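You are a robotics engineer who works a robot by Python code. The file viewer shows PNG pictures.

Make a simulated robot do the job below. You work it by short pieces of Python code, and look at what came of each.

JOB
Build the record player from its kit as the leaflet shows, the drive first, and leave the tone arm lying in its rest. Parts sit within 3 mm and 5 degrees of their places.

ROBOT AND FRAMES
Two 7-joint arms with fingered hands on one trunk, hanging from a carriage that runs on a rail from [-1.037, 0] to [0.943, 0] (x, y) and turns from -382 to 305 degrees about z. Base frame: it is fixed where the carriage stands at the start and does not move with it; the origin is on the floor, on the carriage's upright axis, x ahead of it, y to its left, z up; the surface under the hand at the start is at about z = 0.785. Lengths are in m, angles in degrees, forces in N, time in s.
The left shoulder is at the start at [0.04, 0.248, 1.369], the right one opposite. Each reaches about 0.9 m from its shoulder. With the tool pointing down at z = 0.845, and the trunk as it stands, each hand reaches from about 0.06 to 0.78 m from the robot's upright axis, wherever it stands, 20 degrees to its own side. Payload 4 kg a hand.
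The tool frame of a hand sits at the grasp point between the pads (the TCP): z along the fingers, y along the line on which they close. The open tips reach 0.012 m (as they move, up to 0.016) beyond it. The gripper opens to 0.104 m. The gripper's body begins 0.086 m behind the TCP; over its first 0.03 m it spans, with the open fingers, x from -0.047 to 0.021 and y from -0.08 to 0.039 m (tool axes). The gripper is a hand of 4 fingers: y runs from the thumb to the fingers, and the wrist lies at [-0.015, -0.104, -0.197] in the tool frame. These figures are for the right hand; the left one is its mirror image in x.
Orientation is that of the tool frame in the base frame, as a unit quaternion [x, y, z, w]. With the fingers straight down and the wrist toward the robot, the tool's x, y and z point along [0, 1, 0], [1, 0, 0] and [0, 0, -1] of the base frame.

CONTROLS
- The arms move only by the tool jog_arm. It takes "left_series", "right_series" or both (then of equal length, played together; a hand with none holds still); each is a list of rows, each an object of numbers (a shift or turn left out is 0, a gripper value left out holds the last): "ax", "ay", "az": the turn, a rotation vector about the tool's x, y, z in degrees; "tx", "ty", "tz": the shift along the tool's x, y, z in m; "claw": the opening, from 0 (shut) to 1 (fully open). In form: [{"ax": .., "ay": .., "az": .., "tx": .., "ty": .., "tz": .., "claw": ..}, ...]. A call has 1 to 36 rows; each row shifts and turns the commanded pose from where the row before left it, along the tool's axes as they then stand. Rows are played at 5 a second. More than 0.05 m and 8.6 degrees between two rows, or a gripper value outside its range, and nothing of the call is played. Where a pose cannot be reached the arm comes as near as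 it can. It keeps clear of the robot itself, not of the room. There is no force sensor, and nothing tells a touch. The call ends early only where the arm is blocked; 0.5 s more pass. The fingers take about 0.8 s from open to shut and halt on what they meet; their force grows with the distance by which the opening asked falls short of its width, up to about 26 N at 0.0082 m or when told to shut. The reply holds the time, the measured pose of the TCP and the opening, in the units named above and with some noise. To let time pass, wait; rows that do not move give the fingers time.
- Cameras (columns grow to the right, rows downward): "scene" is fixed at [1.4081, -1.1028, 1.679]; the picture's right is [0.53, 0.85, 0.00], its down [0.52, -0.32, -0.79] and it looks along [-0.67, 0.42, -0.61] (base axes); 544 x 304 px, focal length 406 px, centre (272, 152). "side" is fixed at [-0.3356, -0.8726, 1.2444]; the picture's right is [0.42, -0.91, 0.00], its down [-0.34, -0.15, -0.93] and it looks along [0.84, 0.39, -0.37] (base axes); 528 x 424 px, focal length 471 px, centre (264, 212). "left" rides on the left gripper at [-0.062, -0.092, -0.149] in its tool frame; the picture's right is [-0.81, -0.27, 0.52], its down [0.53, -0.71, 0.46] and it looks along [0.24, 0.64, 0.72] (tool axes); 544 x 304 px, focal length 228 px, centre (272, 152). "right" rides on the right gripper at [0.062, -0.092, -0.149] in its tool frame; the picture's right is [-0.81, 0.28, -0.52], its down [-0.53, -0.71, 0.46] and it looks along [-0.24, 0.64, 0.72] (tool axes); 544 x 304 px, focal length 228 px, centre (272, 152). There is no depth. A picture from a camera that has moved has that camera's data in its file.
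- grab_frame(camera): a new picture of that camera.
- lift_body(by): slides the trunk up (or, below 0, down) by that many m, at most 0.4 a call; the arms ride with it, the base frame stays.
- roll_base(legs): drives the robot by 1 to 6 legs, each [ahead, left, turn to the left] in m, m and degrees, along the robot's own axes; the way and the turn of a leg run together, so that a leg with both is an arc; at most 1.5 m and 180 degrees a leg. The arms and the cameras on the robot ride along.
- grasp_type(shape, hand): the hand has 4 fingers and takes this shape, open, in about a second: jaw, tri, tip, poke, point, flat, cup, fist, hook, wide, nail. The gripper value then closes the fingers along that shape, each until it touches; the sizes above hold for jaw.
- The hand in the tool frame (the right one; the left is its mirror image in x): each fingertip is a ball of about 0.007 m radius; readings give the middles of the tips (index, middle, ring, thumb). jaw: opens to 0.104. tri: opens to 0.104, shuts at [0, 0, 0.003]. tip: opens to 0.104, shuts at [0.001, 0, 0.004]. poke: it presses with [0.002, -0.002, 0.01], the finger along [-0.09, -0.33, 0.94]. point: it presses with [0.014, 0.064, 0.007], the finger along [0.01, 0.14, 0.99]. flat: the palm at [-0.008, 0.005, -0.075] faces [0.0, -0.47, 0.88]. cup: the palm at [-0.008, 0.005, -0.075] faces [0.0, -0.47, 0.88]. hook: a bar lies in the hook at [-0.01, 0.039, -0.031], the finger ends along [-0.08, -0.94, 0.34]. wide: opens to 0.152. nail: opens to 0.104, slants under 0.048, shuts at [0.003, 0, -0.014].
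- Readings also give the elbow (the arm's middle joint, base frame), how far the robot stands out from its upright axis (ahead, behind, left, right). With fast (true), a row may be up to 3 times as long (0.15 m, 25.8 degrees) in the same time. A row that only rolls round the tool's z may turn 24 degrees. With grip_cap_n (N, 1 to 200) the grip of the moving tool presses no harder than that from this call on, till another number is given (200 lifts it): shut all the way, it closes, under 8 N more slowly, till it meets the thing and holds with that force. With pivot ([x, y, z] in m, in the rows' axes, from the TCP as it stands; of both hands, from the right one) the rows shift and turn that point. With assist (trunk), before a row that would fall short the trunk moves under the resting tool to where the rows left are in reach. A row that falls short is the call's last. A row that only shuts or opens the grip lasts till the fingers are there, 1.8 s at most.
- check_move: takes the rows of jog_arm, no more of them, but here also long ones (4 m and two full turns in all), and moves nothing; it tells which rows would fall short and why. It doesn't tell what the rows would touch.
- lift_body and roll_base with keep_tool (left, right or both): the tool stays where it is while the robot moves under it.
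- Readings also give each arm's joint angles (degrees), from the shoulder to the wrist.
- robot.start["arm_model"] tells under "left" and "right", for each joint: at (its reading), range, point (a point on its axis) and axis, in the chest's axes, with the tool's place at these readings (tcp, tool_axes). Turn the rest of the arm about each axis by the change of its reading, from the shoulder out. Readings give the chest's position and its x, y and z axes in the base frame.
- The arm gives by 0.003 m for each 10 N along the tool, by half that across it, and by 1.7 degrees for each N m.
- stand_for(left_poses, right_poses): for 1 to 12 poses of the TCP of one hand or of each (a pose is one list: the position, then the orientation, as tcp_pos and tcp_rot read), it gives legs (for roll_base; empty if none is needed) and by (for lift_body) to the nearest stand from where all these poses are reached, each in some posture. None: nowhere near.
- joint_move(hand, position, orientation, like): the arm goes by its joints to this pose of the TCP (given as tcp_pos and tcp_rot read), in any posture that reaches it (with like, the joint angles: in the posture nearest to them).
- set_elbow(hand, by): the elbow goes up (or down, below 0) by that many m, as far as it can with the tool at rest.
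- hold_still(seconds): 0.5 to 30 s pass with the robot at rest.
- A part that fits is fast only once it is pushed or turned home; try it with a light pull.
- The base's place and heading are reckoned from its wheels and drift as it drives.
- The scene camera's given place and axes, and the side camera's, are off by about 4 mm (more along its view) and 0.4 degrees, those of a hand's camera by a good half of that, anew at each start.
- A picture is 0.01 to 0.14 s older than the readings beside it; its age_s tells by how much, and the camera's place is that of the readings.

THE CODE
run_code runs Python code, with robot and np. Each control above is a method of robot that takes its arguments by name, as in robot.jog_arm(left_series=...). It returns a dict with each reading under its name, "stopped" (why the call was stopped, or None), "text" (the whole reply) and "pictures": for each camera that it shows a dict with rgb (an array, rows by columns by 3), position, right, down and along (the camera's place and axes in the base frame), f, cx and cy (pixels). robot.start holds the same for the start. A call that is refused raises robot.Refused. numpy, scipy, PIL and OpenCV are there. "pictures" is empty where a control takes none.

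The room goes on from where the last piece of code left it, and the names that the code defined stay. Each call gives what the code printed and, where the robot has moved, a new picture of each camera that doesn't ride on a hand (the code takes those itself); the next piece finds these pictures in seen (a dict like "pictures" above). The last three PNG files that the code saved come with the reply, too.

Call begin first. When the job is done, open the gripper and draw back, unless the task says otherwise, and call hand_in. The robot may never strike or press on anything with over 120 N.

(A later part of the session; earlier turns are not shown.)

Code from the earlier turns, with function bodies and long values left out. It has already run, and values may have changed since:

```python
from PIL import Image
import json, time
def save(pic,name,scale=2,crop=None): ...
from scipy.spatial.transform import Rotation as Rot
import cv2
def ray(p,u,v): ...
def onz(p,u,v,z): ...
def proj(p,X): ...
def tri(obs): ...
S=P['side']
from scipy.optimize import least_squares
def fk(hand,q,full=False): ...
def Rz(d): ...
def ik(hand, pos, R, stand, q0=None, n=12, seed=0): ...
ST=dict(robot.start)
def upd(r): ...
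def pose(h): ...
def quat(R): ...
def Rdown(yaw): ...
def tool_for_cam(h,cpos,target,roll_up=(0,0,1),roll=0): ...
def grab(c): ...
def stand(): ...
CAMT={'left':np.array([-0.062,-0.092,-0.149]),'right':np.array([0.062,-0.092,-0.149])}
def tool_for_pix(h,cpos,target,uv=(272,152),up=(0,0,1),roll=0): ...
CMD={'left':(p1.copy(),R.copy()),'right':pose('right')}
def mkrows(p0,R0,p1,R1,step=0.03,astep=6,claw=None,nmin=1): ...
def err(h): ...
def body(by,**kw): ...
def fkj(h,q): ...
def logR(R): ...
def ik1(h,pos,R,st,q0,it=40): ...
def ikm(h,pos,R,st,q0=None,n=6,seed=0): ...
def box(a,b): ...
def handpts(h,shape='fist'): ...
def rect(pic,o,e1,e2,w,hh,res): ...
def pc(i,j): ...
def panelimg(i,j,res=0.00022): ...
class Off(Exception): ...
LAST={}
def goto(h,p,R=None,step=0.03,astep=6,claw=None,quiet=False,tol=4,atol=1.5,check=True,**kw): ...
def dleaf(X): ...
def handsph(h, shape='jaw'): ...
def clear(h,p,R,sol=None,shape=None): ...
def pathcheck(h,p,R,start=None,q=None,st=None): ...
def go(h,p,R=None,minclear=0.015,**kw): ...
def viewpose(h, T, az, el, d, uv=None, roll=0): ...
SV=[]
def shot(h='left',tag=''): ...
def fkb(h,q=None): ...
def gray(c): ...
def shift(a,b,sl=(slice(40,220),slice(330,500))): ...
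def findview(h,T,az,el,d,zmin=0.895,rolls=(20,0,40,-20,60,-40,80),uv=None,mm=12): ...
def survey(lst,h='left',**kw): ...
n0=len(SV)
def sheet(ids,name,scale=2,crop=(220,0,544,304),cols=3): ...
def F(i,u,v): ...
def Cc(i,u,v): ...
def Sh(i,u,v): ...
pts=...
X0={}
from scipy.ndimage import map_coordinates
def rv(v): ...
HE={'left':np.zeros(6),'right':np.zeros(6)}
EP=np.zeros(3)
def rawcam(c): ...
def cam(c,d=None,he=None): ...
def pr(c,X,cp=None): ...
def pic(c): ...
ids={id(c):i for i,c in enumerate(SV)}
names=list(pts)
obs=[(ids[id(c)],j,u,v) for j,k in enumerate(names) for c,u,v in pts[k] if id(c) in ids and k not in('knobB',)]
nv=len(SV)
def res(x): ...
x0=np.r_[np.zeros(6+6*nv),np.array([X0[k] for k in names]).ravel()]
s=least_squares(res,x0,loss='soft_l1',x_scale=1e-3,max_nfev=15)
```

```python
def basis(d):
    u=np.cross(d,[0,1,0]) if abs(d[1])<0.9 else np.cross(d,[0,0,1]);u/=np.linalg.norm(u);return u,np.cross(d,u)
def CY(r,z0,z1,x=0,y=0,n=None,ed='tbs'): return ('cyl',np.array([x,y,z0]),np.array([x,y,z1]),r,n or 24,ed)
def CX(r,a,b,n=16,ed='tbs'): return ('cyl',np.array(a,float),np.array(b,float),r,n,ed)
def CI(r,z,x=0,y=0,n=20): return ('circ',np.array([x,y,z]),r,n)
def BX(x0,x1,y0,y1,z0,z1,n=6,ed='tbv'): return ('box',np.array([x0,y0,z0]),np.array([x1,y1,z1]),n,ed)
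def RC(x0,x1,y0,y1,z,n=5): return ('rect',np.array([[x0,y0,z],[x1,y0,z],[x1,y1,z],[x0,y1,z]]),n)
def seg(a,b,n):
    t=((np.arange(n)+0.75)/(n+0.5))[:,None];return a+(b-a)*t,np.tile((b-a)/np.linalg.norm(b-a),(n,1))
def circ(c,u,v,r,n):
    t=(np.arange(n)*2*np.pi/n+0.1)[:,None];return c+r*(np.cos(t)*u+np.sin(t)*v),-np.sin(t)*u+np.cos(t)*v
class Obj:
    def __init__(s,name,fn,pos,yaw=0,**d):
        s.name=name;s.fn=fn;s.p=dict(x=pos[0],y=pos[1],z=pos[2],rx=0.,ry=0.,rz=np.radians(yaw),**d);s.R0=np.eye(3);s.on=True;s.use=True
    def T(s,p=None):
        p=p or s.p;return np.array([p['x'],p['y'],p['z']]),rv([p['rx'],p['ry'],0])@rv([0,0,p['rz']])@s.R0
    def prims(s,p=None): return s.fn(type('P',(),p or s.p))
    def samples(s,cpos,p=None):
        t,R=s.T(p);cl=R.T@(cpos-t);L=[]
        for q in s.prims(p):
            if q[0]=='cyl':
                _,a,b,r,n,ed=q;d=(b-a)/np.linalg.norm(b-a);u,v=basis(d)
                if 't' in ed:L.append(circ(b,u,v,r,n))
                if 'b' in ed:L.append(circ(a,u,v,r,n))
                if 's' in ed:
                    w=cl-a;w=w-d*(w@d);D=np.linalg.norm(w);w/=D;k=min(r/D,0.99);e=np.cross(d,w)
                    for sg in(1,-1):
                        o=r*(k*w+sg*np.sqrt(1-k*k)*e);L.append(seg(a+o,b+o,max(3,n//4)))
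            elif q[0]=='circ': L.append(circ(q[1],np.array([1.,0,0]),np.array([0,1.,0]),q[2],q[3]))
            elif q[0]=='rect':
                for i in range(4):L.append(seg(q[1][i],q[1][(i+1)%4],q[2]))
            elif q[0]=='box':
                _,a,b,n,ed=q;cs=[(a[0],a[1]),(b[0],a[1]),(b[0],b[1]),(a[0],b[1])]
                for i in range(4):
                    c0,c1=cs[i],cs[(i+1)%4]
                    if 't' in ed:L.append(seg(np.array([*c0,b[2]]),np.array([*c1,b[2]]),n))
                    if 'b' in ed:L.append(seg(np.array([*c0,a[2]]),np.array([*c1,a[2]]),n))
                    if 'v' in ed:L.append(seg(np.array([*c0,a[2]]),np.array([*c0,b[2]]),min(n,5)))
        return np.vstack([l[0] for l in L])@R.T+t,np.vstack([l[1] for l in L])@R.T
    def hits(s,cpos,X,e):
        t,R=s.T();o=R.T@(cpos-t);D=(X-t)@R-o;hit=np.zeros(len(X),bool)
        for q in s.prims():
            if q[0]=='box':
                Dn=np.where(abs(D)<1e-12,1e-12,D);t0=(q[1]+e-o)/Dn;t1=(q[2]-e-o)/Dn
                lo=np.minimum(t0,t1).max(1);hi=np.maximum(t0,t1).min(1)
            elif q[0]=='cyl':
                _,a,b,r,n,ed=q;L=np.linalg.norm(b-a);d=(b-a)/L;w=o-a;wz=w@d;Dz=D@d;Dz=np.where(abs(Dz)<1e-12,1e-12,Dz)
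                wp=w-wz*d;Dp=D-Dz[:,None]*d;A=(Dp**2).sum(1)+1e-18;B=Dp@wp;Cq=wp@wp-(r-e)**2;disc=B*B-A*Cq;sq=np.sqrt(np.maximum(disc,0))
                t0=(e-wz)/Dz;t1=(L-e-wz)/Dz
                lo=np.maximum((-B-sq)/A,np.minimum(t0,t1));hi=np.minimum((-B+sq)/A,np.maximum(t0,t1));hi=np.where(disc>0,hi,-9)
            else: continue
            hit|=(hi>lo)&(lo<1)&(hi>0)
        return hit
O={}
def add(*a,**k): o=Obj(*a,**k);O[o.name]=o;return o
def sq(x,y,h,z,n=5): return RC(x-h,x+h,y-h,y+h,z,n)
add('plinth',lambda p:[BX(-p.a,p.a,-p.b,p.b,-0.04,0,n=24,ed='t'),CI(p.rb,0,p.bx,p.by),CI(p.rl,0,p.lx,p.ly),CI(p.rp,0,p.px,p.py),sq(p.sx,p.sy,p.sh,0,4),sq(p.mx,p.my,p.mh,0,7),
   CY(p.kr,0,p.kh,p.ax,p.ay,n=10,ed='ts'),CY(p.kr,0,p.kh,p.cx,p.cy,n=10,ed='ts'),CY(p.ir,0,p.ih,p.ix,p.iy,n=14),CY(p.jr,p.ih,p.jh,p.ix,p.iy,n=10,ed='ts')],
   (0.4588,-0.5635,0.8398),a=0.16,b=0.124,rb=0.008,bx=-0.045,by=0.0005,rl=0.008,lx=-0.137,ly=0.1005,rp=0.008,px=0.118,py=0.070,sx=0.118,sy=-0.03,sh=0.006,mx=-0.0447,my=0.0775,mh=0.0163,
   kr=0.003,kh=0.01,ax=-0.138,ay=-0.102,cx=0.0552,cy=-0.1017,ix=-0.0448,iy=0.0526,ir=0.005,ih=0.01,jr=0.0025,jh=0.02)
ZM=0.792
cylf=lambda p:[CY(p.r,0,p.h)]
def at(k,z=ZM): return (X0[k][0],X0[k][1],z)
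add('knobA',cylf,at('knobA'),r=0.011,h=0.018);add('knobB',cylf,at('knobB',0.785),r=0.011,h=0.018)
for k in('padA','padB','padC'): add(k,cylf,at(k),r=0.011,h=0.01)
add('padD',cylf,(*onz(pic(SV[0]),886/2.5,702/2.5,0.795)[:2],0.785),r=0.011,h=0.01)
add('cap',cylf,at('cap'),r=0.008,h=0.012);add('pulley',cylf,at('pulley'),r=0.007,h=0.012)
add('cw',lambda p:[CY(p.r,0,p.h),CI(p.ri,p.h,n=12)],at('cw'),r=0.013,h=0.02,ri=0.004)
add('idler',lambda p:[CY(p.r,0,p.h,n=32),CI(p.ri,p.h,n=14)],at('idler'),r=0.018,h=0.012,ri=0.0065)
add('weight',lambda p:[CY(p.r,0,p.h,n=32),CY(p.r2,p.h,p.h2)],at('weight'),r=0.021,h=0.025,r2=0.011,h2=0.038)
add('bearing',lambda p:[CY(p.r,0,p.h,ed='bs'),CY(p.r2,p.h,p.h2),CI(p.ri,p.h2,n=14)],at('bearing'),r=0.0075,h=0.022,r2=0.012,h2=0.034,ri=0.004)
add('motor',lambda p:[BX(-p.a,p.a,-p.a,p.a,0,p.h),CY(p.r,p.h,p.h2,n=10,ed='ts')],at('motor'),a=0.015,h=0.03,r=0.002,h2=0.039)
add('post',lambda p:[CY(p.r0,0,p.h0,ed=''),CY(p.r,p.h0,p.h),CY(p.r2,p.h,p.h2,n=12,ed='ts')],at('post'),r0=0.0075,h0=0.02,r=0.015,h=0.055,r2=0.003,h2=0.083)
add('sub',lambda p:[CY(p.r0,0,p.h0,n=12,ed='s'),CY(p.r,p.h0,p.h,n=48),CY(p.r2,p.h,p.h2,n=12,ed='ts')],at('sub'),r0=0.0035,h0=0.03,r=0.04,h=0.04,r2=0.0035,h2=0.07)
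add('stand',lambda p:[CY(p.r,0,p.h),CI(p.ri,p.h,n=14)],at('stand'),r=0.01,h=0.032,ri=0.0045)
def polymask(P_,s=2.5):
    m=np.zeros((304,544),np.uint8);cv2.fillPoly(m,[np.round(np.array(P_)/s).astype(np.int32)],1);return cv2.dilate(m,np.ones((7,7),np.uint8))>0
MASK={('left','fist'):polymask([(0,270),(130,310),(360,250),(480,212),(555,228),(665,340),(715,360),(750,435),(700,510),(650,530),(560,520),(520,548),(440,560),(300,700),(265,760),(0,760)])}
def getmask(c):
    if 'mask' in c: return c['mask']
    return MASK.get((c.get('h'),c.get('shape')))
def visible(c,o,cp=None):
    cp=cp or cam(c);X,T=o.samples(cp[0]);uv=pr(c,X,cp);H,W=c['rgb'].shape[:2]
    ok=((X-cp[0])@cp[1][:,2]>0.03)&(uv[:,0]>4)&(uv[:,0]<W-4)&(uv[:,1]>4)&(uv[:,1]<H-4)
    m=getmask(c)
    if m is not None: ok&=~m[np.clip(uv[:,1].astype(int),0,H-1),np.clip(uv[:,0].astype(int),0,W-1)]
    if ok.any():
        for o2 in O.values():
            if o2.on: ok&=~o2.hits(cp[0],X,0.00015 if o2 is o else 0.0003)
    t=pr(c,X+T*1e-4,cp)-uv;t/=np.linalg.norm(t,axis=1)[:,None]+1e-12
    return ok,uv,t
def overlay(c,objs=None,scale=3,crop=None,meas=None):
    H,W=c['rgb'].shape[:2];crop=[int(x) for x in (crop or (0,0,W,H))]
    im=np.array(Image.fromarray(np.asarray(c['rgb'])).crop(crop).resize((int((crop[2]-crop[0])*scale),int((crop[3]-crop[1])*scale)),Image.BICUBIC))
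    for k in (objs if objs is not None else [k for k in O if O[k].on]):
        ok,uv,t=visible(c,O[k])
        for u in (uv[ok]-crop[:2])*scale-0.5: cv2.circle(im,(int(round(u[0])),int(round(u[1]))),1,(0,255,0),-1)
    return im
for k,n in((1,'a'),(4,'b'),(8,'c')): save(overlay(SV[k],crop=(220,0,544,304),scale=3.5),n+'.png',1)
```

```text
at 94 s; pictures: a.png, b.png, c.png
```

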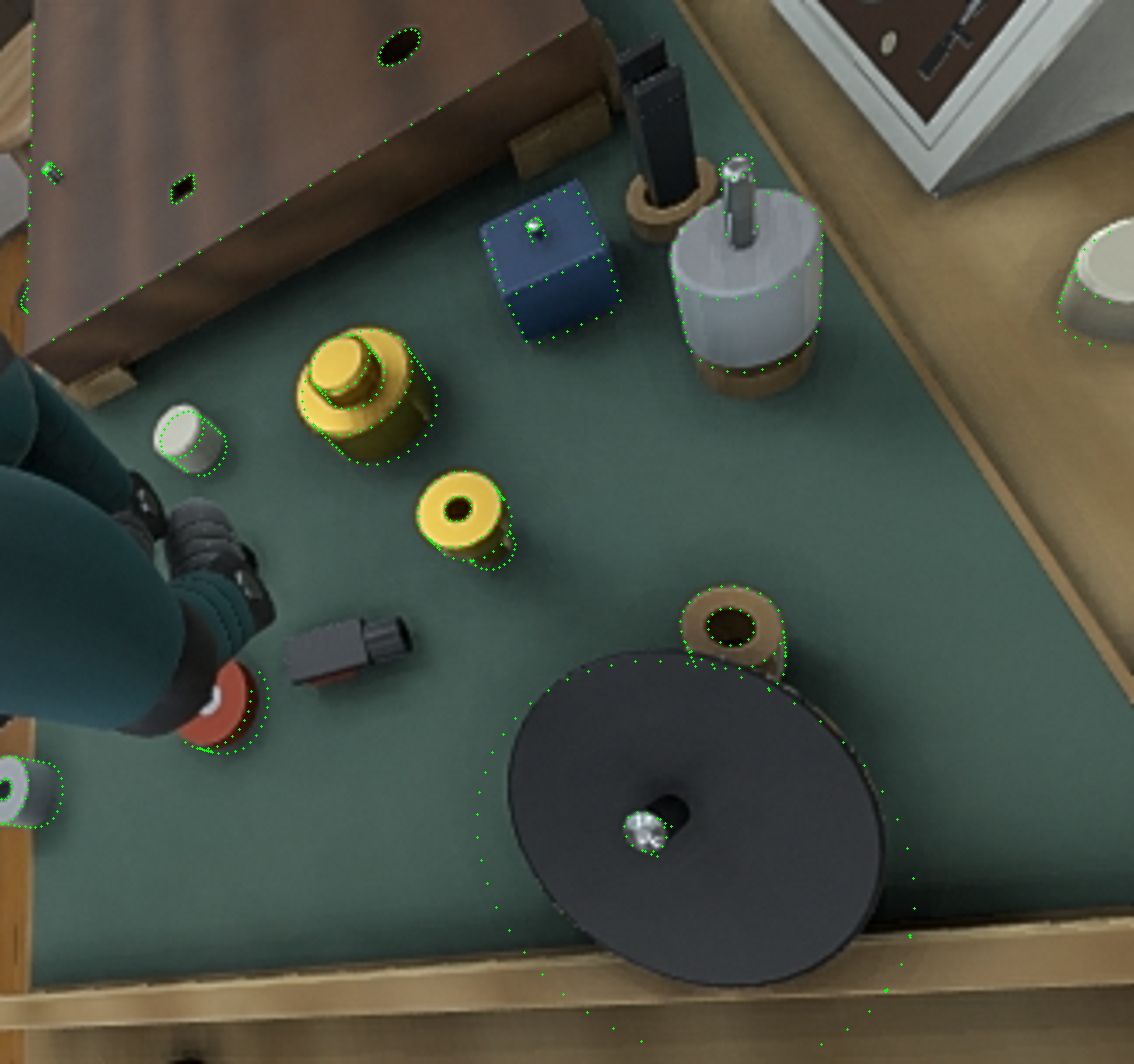

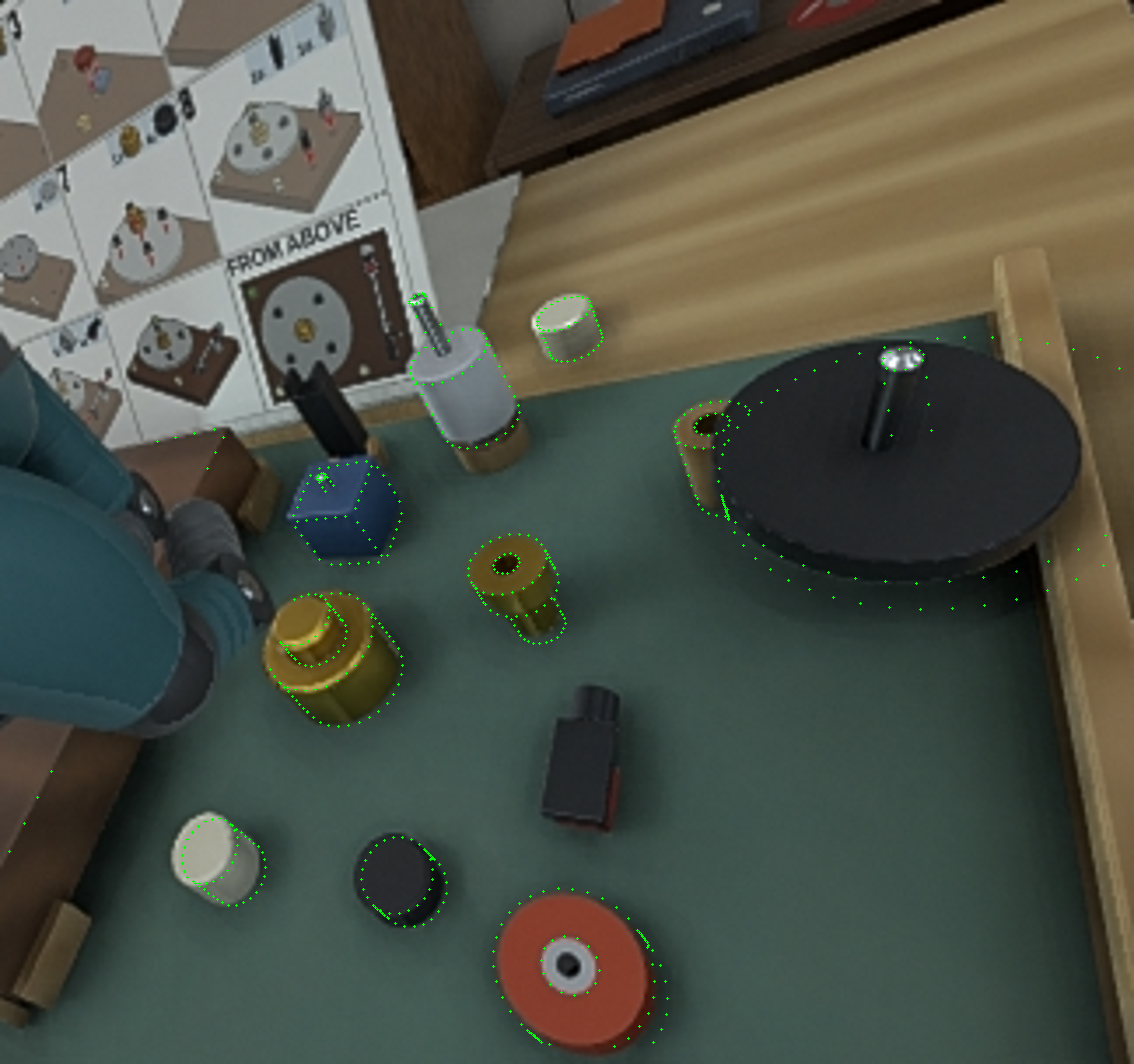

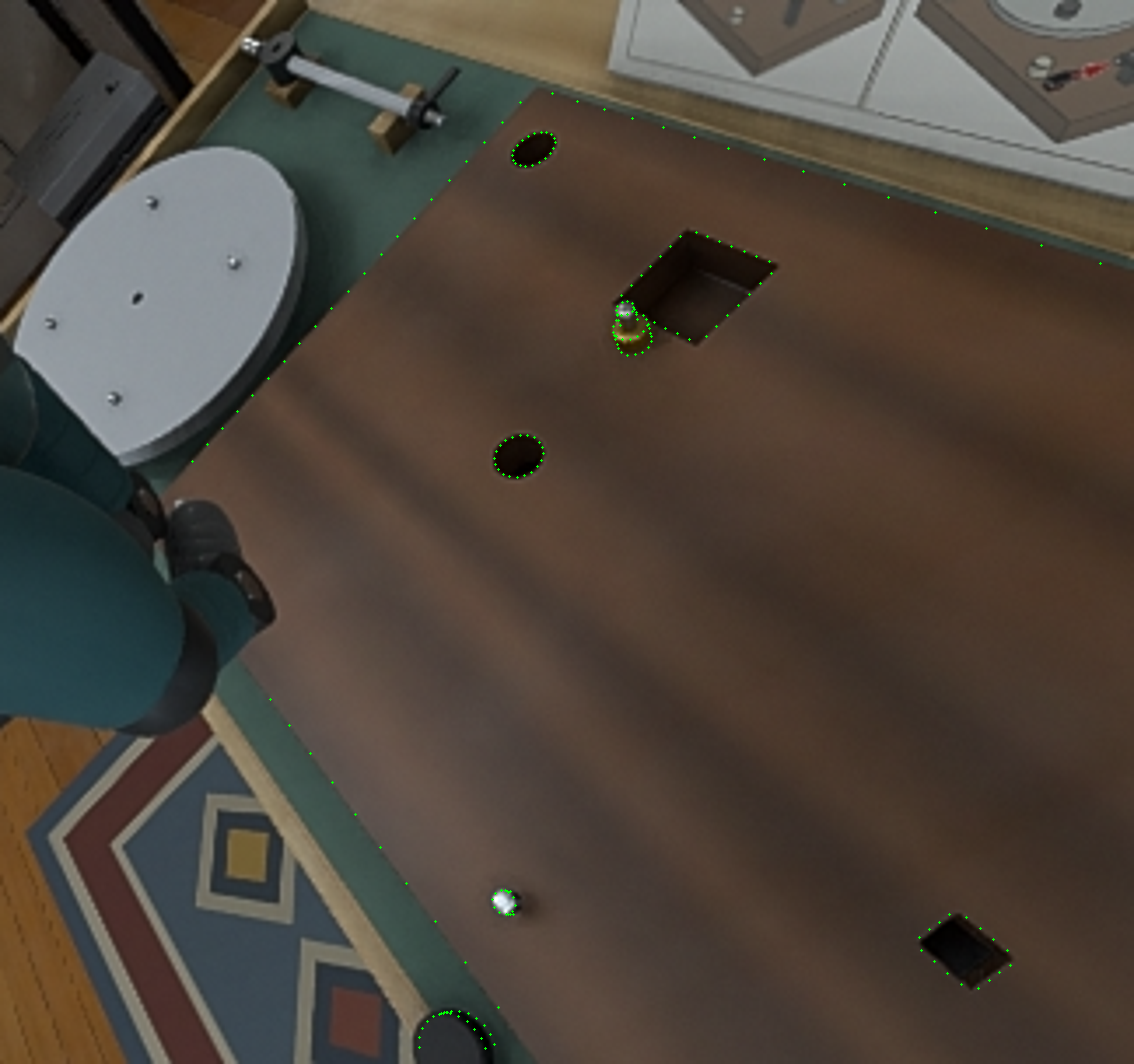

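```python
def imgf(c):
    if 'F' not in c: c['F']=[np.asarray(c['rgb'])[...,k].astype(np.float32) for k in range(3)]
    return c['F']
def edges(c,uv,t,rng):
    n=np.stack([-t[:,1],t[:,0]],1);s=np.arange(-rng-1.5,rng+1.51,0.25)
    Pp=uv[:,None,None,:]+s[None,:,None,None]*n[:,None,None,:]+np.array([-.7,0,.7])[None,None,:,None]*t[:,None,None,:]-0.5
    pro=np.stack([map_coordinates(f,[Pp[...,1],Pp[...,0]],order=1,mode='nearest').mean(2) for f in imgf(c)],-1)
    g=np.linalg.norm(pro[:,4:]-pro[:,:-4],axis=2);s2=s[2:-2]
    g=(g[:,:-2]+2*g[:,1:-1]+g[:,2:])/4;s2=s2[1:-1]
    pk=np.zeros_like(g,bool);pk[:,1:-1]=(g[:,1:-1]>=g[:,:-2])&(g[:,1:-1]>g[:,2:])
    sc=np.sqrt(g)*pk*np.exp(-0.5*(s2/rng)**2*1.5)*(abs(s2)<=rng);k=np.clip(sc.argmax(1),1,g.shape[1]-2);i=np.arange(len(k))
    a,b,cc=g[i,k-1],g[i,k],g[i,k+1];off=s2[k]+0.25*np.clip(0.5*(a-cc)/(a-2*b+cc-1e-9),-1,1)
    w=np.clip((b-5)/20,0,1)*(sc.max(1)>0)
    return uv+off[:,None]*n,n,w
PRIOR=np.array([.0007]*3+[.0012]*3)
def fit(views,free=None,objs=None,camfree=True,hefree=None,rngs=(3,2,1.5,1.2),prior=None,sig=0.35,psig=None,verbose=False):
    # free: {obj:[params]} ; objs: objects whose edges are used
    free=free or {};objs=objs or [k for k in O if O[k].on and O[k].use];objs=list(dict.fromkeys(list(objs)+list(free)))
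    pl=[(k,q) for k in free for q in free[k]];npar=len(pl);ix={kq:i for i,kq in enumerate(pl)}
    p0=np.array([O[k].p[q] for k,q in pl]);ps=np.array([(psig or {}).get((k,q),(psig or {}).get(q,0.2 if q[0]=='r' and q[1:] in('x','y','z') else 0.005)) for k,q in pl])
    nh=6 if hefree else 0;N=npar+nh+(6*len(views) if camfree else 0);prior=PRIOR if prior is None else prior
    for rng in rngs:
        M=[]
        for vi,c in enumerate(views):
            cp=cam(c)
            for k in objs:
                ok,uv,t=visible(c,O[k],cp)
                if ok.sum()<2: continue
                m,n,w=edges(c,uv[ok],t[ok],rng);M.append((vi,k,ok,m,n,w))
        for it in range(2):
            Hs=np.zeros((N,N));gs=np.zeros(N);st={}
            for vi,k,ok,m,n,w in M:
                c=views[vi];cp=cam(c);o=O[k];X=o.samples(cp[0])[0][ok];f=lambda X_,cp_:((pr(c,X_,cp_)-m)*n).sum(1)
                r=f(X,cp);J=[];I=[]
                for q in free.get(k,[]):
                    p=dict(o.p);p[q]+=1e-5;J.append((f(o.samples(cp[0],p)[0][ok],cp)-r)/1e-5);I.append(ix[k,q])
                if hefree and c.get('h')==hefree:
                    for j in range(6):
                        he=HE[hefree].copy();he[j]+=1e-5;J.append((f(X,cam(c,he=he))-r)/1e-5);I.append(npar+j)
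                if camfree:
                    Y=(X-cp[0])@cp[1];G=c['f']*np.stack([n[:,0]/Y[:,2],n[:,1]/Y[:,2],-(n[:,0]*Y[:,0]+n[:,1]*Y[:,1])/Y[:,2]**2],1)@cp[1].T
                    Jc=np.hstack([-G,np.cross(G,X-cp[0])]);J+=list(Jc.T);I+=list(npar+nh+6*vi+np.arange(6))
                W=w/(1+(r/(0.3*rng))**2)/sig**2
                s_=st.setdefault((vi,k),[0,0]);s_[0]+=(w*np.minimum(r*r,1)).sum();s_[1]+=w.sum()
                if J:
                    J=np.array(J).T;Hs[np.ix_(I,I)]+=J.T@(J*W[:,None]);gs[I]+=J.T@(W*r)
            cur=np.r_[np.array([O[k].p[q] for k,q in pl])-p0,HE[hefree] if hefree else [],np.ravel([c['d'] for c in views]) if camfree else []]
            sg=np.r_[ps,([.002]*3+[.005]*3) if hefree else [],np.concatenate([c.get('prior',prior) for c in views]) if camfree else []]
            Hs+=np.diag(1/sg**2);gs+=cur/sg**2;dx=-np.linalg.solve(Hs,gs)
            for i,(k,q) in enumerate(pl):O[k].p[q]+=dx[i]
            if hefree:HE[hefree]=HE[hefree]+dx[npar:npar+6]
            if camfree:
                for vi,c in enumerate(views):c['d']=c['d']+dx[npar+nh+6*vi:npar+nh+6*vi+6]
    cov=np.sqrt(np.diag(np.linalg.inv(Hs)));out={}
    for k in objs:
        a=sum(v[0] for kk,v in st.items() if kk[1]==k);b=sum(v[1] for kk,v in st.items() if kk[1]==k)
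        if b>0: out[k]=(round(float(np.sqrt(a/b)),2),int(b))
    if verbose:
        for k in free: print(k,out.get(k),' '.join('%s=%.1f(%.1f)'%((q,)+((np.degrees(O[k].p[q]),np.degrees(cov[ix[k,q]])) if q in('rx','ry','rz') else (O[k].p[q]*1000,cov[ix[k,q]]*1000))) for q in free[k]))
    LAST['cov']=cov
    return out
for k in O:
    if k not in('plinth','knobB','padD'):
        o=O[k];o.p['z']=0.794
        for q in('h','h2'):
            if q in o.p and k not in('knobA','padA','padB','padC'): o.p[q]-=0.002
O['sub'].p.update(r=0.035,h=0.04,h0=0.031);O['idler'].p['r']=0.017
def dims(k): return [q for q in O[k].p if q not in('x','y','z','rx','ry','rz')]
free={k:['x','y','z']+dims(k) for k in O};free['plinth']=['z','rz','rx','ry']+dims('plinth')+['x','y'];free['motor'].append('rz')
for q in('r0','h0'): free['post'].remove(q)
free['post'].append('h0');free['post'].remove('z');free['sub'].remove('z');free['sub']+=['rx','ry']
t0=time.time();fit(SV,free,hefree='left',rngs=(4,3,2,1.5,1.2),verbose=True);print(time.time()-t0)
print('HE',HE['left'][:3]*1000,np.degrees(HE['left'][3:]))
for i,c in enumerate(SV): print(i,np.round(c['d'][:3]*1000,1),np.round(np.degrees(c['d'][3:]),2))
save(overlay(SV[3],crop=(220,0,544,304),scale=3.5),'a.png',1);save(overlay(SV[5],crop=(220,0,544,304),scale=3.5),'b.png',1)
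```

```text
plinth (0.28, 1431) z=839.0(0.6) rz=-0.0(0.1) rx=-0.1(0.0) ry=0.1(0.0) a=159.8(0.2) b=124.7(0.2) rb=8.3(0.0) bx=-45.3(0.1) by=-0.1(0.1) rl=8.2(0.1) lx=-137.1(0.2) ly=99.8(0.2) rp=8.2(0.1) px=117.7(0.2) py=70.1(0.1) sx=117.8(0.2) sy=-30.0(0.1) sh=5.4(0.0) mx=-45.2(0.1) my=76.6(0.1) mh=16.6(0.0) kr=2.5(0.0) kh=10.1(0.1) ax=-136.9(0.2) ay=-101.9(0.2) cx=55.0(0.1) cy=-102.0(0.2) ix=-45.1(0.1) iy=52.2(0.1) ir=4.8(0.0) ih=8.8(0.2) jr=2.1(0.1) jh=19.2(0.2) x=459.0(0.3) y=-563.2(0.3)
knobA (0.22, 435) x=676.8(0.3) y=-624.3(0.3) z=795.3(0.6) r=12.0(0.0) h=17.0(0.1)
knobB (0.22, 167) x=747.3(0.3) y=-361.5(0.4) z=784.9(0.7) r=12.0(0.0) h=17.0(0.2)
padA (0.24, 282) x=739.8(0.3) y=-615.3(0.3) z=795.5(0.6) r=11.9(0.0) h=8.5(0.2)
padB (0.29, 317) x=662.8(0.3) y=-714.2(0.3) z=795.5(0.6) r=11.8(0.0) h=8.8(0.2)
padC (0.3, 409) x=528.6(0.3) y=-720.2(0.3) z=795.4(0.7) r=11.8(0.0) h=8.7(0.2)
padD (0.22, 79) x=912.9(0.4) y=-657.3(0.4) z=785.4(1.0) r=11.9(0.1) h=8.1(0.8)
cap (0.42, 296) x=625.8(0.3) y=-719.7(0.3) z=794.7(0.7) r=8.4(0.0) h=12.0(0.2)
pulley (0.43, 209) x=737.7(0.3) y=-702.4(0.3) z=794.3(0.7) r=6.1(0.0) h=11.4(0.2)
cw (0.2, 260) x=806.8(0.3) y=-721.4(0.3) z=795.2(0.7) r=13.1(0.0) h=15.9(0.3) ri=4.0(0.1)
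idler (0.21, 481) x=789.8(0.3) y=-626.3(0.3) z=795.6(0.6) r=16.5(0.0) h=8.6(0.1) ri=6.1(0.0)
weight (0.41, 757) x=695.9(0.3) y=-545.2(0.3) z=794.9(0.6) r=21.7(0.0) h=22.9(0.1) r2=11.8(0.0) h2=34.0(0.2)
bearing (0.28, 457) x=761.8(0.3) y=-520.2(0.3) z=796.6(0.7) r=7.5(0.1) h=18.6(0.3) r2=12.0(0.0) h2=28.4(0.3) ri=4.0(0.0)
motor (0.35, 357) x=679.7(0.3) y=-474.2(0.3) z=796.1(0.6) a=15.7(0.0) h=28.2(0.2) r=1.4(0.1) h2=34.4(0.2) rz=-0.5(0.2)
post (0.31, 441) x=730.8(0.3) y=-435.3(0.3) r=15.1(0.0) h=54.2(0.6) r2=2.7(0.0) h2=80.0(0.6) h0=21.2(0.6)
sub (0.57, 248) x=855.9(0.4) y=-494.8(0.4) r0=2.3(0.9) h0=31.3(0.6) r=35.1(0.1) h=39.5(0.6) r2=2.7(0.0) h2=68.5(0.6) rx=0.6(0.1) ry=1.1(0.1)
stand (0.26, 326) x=813.7(0.3) y=-468.3(0.3) z=795.2(0.7) r=9.9(0.0) h=29.0(0.3) ri=4.7(0.0)
20.787447929382324
HE [-0.8622  1.2185  1.6176] [-0.1459 -0.0326  0.0205]
0 [ 0.3 -0.2 -0.3] [-0.02  0.05  0.02]
1 [-0.6  0.2 -0.5] [-0.02 -0.01 -0.04]
2 [ 0.1 -0.5  0.3] [-0.03 -0.02  0.01]
3 [ 0.1 -0.   0.5] [0.02 0.   0.05]
4 [ 0.4 -0.3 -0.1] [-0.05 -0.05 -0.  ]
5 [-0.   0.4  0.7] [ 0.04 -0.02 -0.03]
6 [ 0.3 -0.2 -0.2] [-0.05 -0.02 -0.05]
7 [-0.2 -0.1  0. ] [ 0.01  0.06 -0.03]
8 [ 0.4  0.1 -0.1] [ 0.03 -0.01  0.05]
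9 [-0.5  0.3 -0. ] [ 0.04  0.01 -0.04]
10 [-0.  -0.2  0.2] [ 0.   -0.01  0.01]
11 [-0.   0.1 -0.5] [ 0.01 -0.01  0.08]
12 [-0.   0.  -0.5] [-0.03  0.03  0.01]
13 [0.  0.4 0.1] [-0.05 -0.08 -0.02]
at 94 s; pictures: a.png, b.png
```

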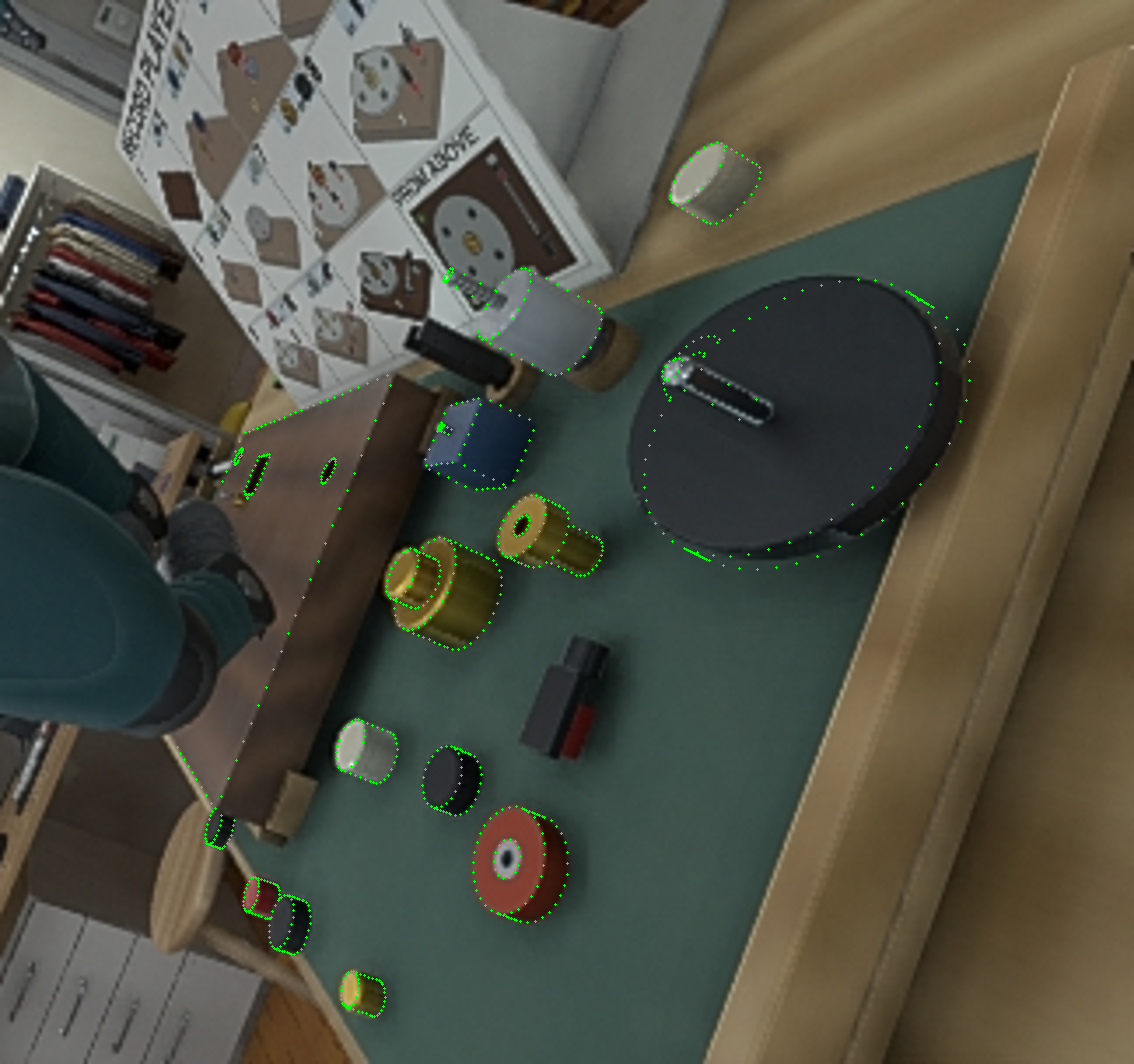

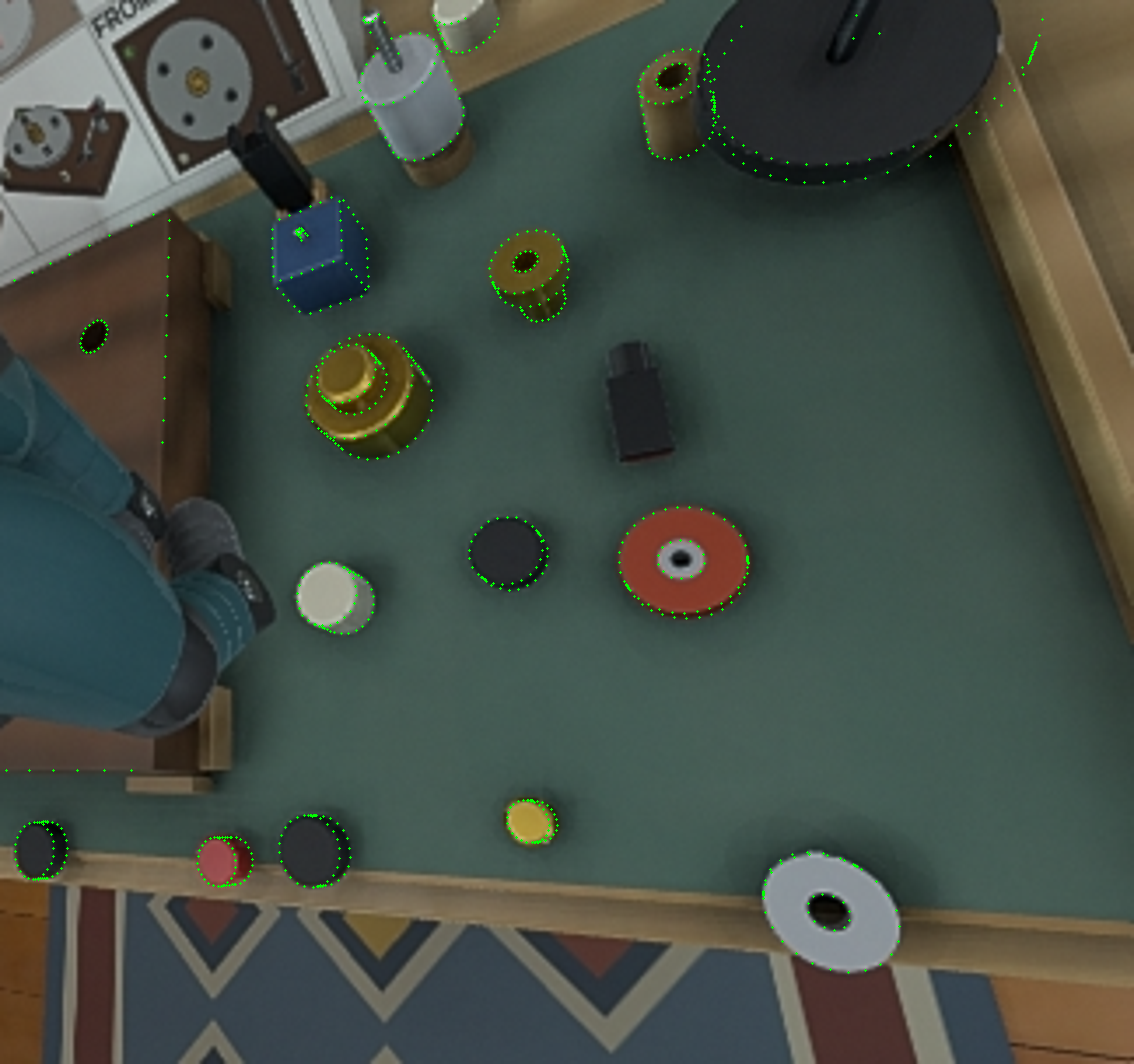

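```python
def T35(i,u,v): return (pic(SV[i]),220+u/3.5,v/3.5)
b0,e=tri([T35(3,765,412),T35(4,875,443),T35(1,672,813),T35(5,838,55)]);print(b0,e)
b1,e=tri([T35(3,678,372),T35(4,902,358),T35(1,646,831)]);print(b1,e)
d=(b1-b0)/np.linalg.norm(b1-b0);print(d,np.degrees(np.arccos(d[2])))
del O['sub']
o=add('sub',lambda p:[CY(p.r0,-p.h0,-p.h,n=12,ed='s'),CY(p.r,-p.h,0,n=48),CY(p.r2,0,p.h2,n=12,ed='ts')],b0,r0=0.0035,h0=0.04,r=0.035,h=0.008,r2=0.003,h2=np.linalg.norm(b1-b0))
o.p['rx']=-d[1];o.p['ry']=d[0]
fit(SV[:7],{'sub':['x','y','z','rx','ry','r','h','r2','h2']},objs=['sub'],camfree=False,rngs=(6,4,3,2,1.5,1.2),verbose=True)
save(np.hstack([overlay(SV[3],['sub'],crop=(380,50,520,190),scale=4),overlay(SV[4],['sub'],crop=(400,60,540,200),scale=4)]),'a.png',1)
save(S,'b.png',10,(285,165,355,225))
```

```text
[ 0.852  -0.4918  0.8317] [array([-1.1,  0.1]), array([1. , 0.2]), array([ 1. , -0.5]), array([0.3, 0.3])]
[ 0.858  -0.4956  0.8616] [array([-0.2, -0.5]), array([-0.3,  0.5]), array([-0. ,  0.4])]
[ 0.1936 -0.1249  0.9731] 13.320317974546615
sub (0.33, 477) x=852.0(0.0) y=-492.3(0.0) z=832.3(0.1) rx=6.3(0.1) ry=11.4(0.1) r=34.8(0.0) h=8.9(0.1) r2=3.4(0.0) h2=30.2(0.1)
at 94 s; pictures: a.png, b.png
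```

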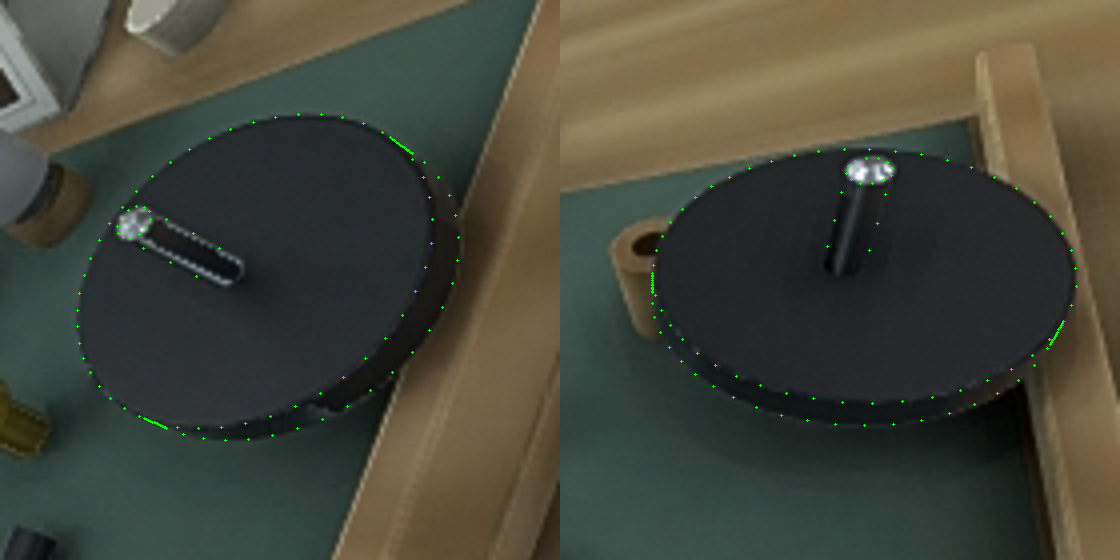

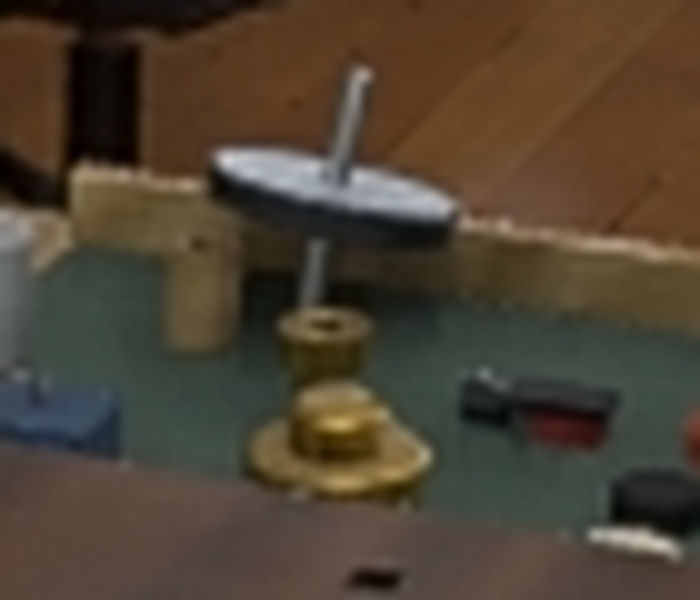

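```python
def grip(h,claw,n=1,**kw):
    r=upd(robot.jog_arm(**{h+'_series':[{'claw':float(claw)}]+[{}]*(n-1)},**kw));return r
def tips(h): return np.array(ST[h+'_fingertips'])
go('left',CMD['left'][0]+[0,-0.03,0.07])
go('left',[0.55,-0.60,0.97],Rdown(180))
FT={};ims=[]
for shp in('tri','tip','nail','jaw'):
    upd(robot.grasp_type(shape=shp,hand='left'))
    for w in(0.6,0.45,0.3,0.2,0.1,0):
        grip('left',w);FT[shp,w]=(ST['left_width'],tips('left'));print(shp,w,ST['left_width'],np.round(tips('left')*1000,1).tolist())
        if w in(0.3,0.1) and shp!='jaw': ims.append(grab('left'))
sheet([ims[i] for i in(0,2,4,1,3,5)],'a.png',2,(170,90,390,290))
```

```text
left at [ 0.6135 -0.5499  1.0364] err mm/deg [-3.7  0.8  2.4] [0.3 0.  0.1] w 0.0
Traceback (most recent call last):
  File "code23", line 6, in <module>
    go('left',[0.55,-0.60,0.97],Rdown(180))
    ~~^^^^^^^^^^^^^^^^^^^^^^^^^^^^^^^^^^^^^
  File "code13", line 32, in go
    if not t.startswith('every row is in reach'): raise Off(t)
                                                  ^^^^^^^^^^^^
Off: left hand would fall short: row 20, 21, 22 (row 20: joint 3, 7 at its end (1 is at the shoulder); short by 0.003 m and 3.0 degrees; another posture of the arm reaches the last pose; with assist the robot looks for a place from which the rows are in reach)
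left fingertips at the last pose, as now bent (base frame): [[0.555, -0.592, 1.029], [0.556, -0.608, 1.029], [0.559, -0.623, 1.034], [0.532, -0.578, 0.991]]
at 95 s; pictures: scene, side
```

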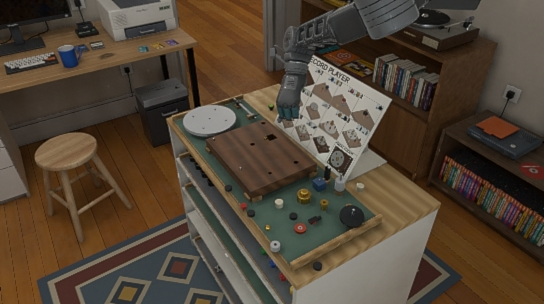

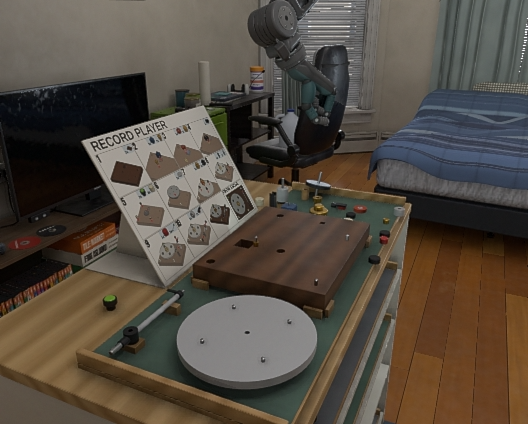

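```python
print(ST['left_joint angles'],ST['left_elbow'],stand())
for st in[stand(),(0.55,-115,1.35),(0.5,-100,1.35)]:
    print(st)
    for T in[(0.414,-0.487,0.85),(0.414,-0.563,0.86),(0.68,-0.474,0.82),(0.85,-0.49,0.83),(0.74,-0.70,0.805),(0.322,-0.665,0.85)]:
        row=[]
        for yaw in(135,180,225,270):
            o=ikm('left',T,Rdown(yaw),st,n=6);row.append((o[0][0],o[0][1].astype(int).tolist(),clear('left',np.array(T),Rdown(yaw),o[0],'jaw')[0]) if o else None)
        print(T,row)
```

```text
[85.9, 64.3, -120.6, 117.0, -127.6, 89.2, -40.6] [0.8597, -0.4977, 1.4183] (0.5895, np.float64(-130.77467852613776), 1.448)
(0.5895, np.float64(-130.77467852613776), 1.448)
(0.414, -0.487, 0.85) [(58.0, [47, 35, -86, 60, -66, 47, 86], 0.067), (38.8, [4, 16, -14, 80, 44, -53, -50], 0.043), (55.5, [32, 41, -79, 89, 4, -45, 75], 0.064), (38.0, [31, 29, -75, 83, 3, -77, 108], 0.059)]
(0.414, -0.563, 0.86) [(35.8, [40, 23, -48, 38, -91, 68, 76], 0.139), (42.8, [18, 27, -29, 68, -118, 47, 129], 0.122), (64.0, [39, 42, -80, 80, 15, -37, 68], 0.136), (45.2, [37, 31, -75, 76, 9, -70, 103], 0.13)]
(0.68, -0.474, 0.82) [(52.6, [36, 65, -94, 78, -44, 40, 56], 0.049), (38.8, [-27, 28, 9, 89, -108, 52, 101], 0.08), (28.6, [-32, 6, 19, 100, 38, -38, -36], 0.046), (40.9, [4, 62, -69, 103, -11, -62, 123], 0.041)]
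(0.85, -0.49, 0.83) [(40.1, [-26, 53, -2, 69, -81, 72, 49], 0.127), (38.1, [-28, 19, 38, 79, 72, -75, -104], 0.139), (28.3, [-33, 5, 43, 92, -117, 51, 112], 0.155), (14.9, [155, 103, 129, 101, -25, -46, 141], 0.114)]
(0.74, -0.7, 0.805) [None, None, (48.5, [0, 32, 12, 53, -112, 38, 123], 0.153), (63.9, [21, 59, -69, 66, 9, -30, 103], 0.24)]
(0.322, -0.665, 0.85) [None, None, (28.3, [51, 16, -82, 30, 52, -21, 30], 0.192), None]
(0.55, -115, 1.35)
(0.414, -0.487, 0.85) [(51.2, [59, 28, -89, 68, -70, 58, 94], 0.067), (42.0, [16, 19, -31, 88, 48, -64, -42], 0.018), (45.6, [41, 37, -78, 98, 18, -52, 55], 0.064), (30.9, [42, 26, -81, 94, 9, -84, 98], 0.059)]
(0.414, -0.563, 0.86) [(42.6, [62, 20, -88, 45, -64, 67, 81], 0.139), (40.4, [27, 17, -29, 74, 54, -65, -50], 0.039), (56.4, [48, 36, -78, 88, 29, -46, 47], 0.136), (38.6, [49, 26, -81, 84, 16, -76, 93], 0.121)]
(0.68, -0.474, 0.82) [(57.2, [46, 63, -86, 87, -65, 57, 73], 0.049), (44.0, [-15, 43, -6, 100, -106, 60, 113], 0.08), (31.7, [-26, 16, 9, 112, 35, -54, -28], 0.046), (27.5, [20, 66, -73, 117, 0, -64, 104], 0.041)]
(0.85, -0.49, 0.83) [(50.1, [40, 76, -84, 79, -54, 65, 50], 0.127), (54.7, [34, 86, -87, 89, -30, 35, 67], 0.139), (38.1, [-28, 16, 34, 104, -123, 64, 125], 0.157), (29.6, [18, 89, -80, 114, -8, -41, 118], 0.114)]
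(0.74, -0.7, 0.805) [None, (17.8, [44, 34, -30, 20, -90, 70, 74], 0.165), (39.7, [17, 17, 23, 63, 39, -62, -57], 0.045), (68.4, [41, 58, -76, 76, 26, -37, 77], 0.221)]
(0.322, -0.665, 0.85) [None, None, (33.5, [59, 10, -81, 42, 53, -33, 23], 0.138), (21.5, [59, -2, -80, 32, 25, -56, 80], 0.115)]
(0.5, -100, 1.35)
(0.414, -0.487, 0.85) [(35.1, [60, 12, -90, 54, -71, 66, 84], 0.067), (37.1, [26, 14, -43, 79, 55, -64, -49], -0.006), (50.5, [44, 28, -81, 92, 25, -48, 41], 0.06), (36.5, [42, 17, -81, 89, 7, -78, 88], 0.029)]
(0.414, -0.563, 0.86) [None, (41.8, [66, 19, -100, 60, -69, 37, 124], 0.15), (46.7, [52, 24, -82, 78, 38, -42, 32], 0.097), (37.9, [49, 15, -81, 77, 15, -71, 83], 0.068)]
(0.68, -0.474, 0.82) [(46.7, [53, 47, -88, 73, -68, 68, 67], 0.049), (55.5, [48, 59, -87, 89, -69, 37, 104], 0.08), (40.7, [-12, 21, -2, 103, 39, -58, -34], 0.046), (34.6, [28, 58, -75, 109, 4, -57, 87], 0.041)]
(0.85, -0.49, 0.83) [(37.0, [53, 57, -88, 61, -62, 78, 47], 0.127), (63.5, [45, 69, -84, 75, -49, 50, 76], 0.139), (48.6, [48, 78, -95, 93, -58, 12, 123], 0.171), (39.0, [27, 78, -75, 105, 9, -34, 87], 0.114)]
(0.74, -0.7, 0.805) [None, None, (35.4, [40, 28, -34, 37, -103, 45, 123], 0.107), (56.5, [50, 40, -79, 58, 37, -33, 55], 0.162)]
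(0.322, -0.665, 0.85) [None, None, None, None]
at 95 s; pictures: none, as the robot has not moved
```

```python
def jmove(h,p,R,like):
    p=np.array(p,float);o=ik1(h,p,R,stand(),like);print('ik',o)
    assert o is not None
    r=upd(robot.joint_move(hand=h,position=[float(x) for x in p],orientation=quat(R),like=[float(x) for x in o[1]]));LAST['r']=r
    CMD[h]=(p.copy(),R.copy());e=err(h);print(h,'at',pose(h)[0],*e,ST[h+'_joint angles'],ST[h+'_elbow'])
    if r['stopped'] or np.linalg.norm(e[0])>6: CMD[h]=pose(h);raise Off(r['text'])
for T in[(0.414,-0.487,0.85),(0.68,-0.474,0.82)]:
    for q0 in([40,45,-85,85,-55,30,100],[35,45,-80,85,40,-30,0]):
        print(ik1('left',T,Rdown(180),stand(),q0))
go('left',CMD['left'][0]+[0,-0.06,0.08])
jmove('left',[0.6,-0.60,1.10],Rdown(180),[50,60,-90,95,-70,40,120])
```

```text
(20.4, array([  67.,   39., -127.,   80.,    8.,   -4.,   71.]), array([ 0.7325, -0.4948,  1.3277]), array([ 0.5185, -0.502 ,  1.0472]))
(63.9, array([ 29.,  42., -67.,  80.,  63., -27., -21.]), array([ 0.8121, -0.4239,  1.2267]), array([ 0.5185, -0.502 ,  1.0472]))
(54.6, array([  6.,  70., -66.,  89., -34.,  11.,  75.]), array([ 0.9573, -0.4064,  1.3136]), array([ 0.7845, -0.489 ,  1.0172]))
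(54.6, array([ 26.,  71., -91.,  89.,   8.,   9.,  39.]), array([ 0.9391, -0.4309,  1.3291]), array([ 0.7845, -0.489 ,  1.0172]))
left at [ 0.6172 -0.6091  1.1138] err mm/deg [-0.   1.6 -0.2] [0.3 0.  0.2] w 0.0
ik (37.1, array([ 46.,  88., -69., 107., -70.,  38., 133.]), array([ 0.9737, -0.4309,  1.4319]), array([ 0.7045, -0.615 ,  1.2972]))
left at [ 0.6003 -0.5999  1.1004] [0.3 0.1 0.4] [-0.2 -0.1  0. ] [59.1, 88.6, -82.1, 107.2, -70.1, 38.3, 133.4] [0.9737, -0.4282, 1.4321]
at 101 s; pictures: scene, side
```

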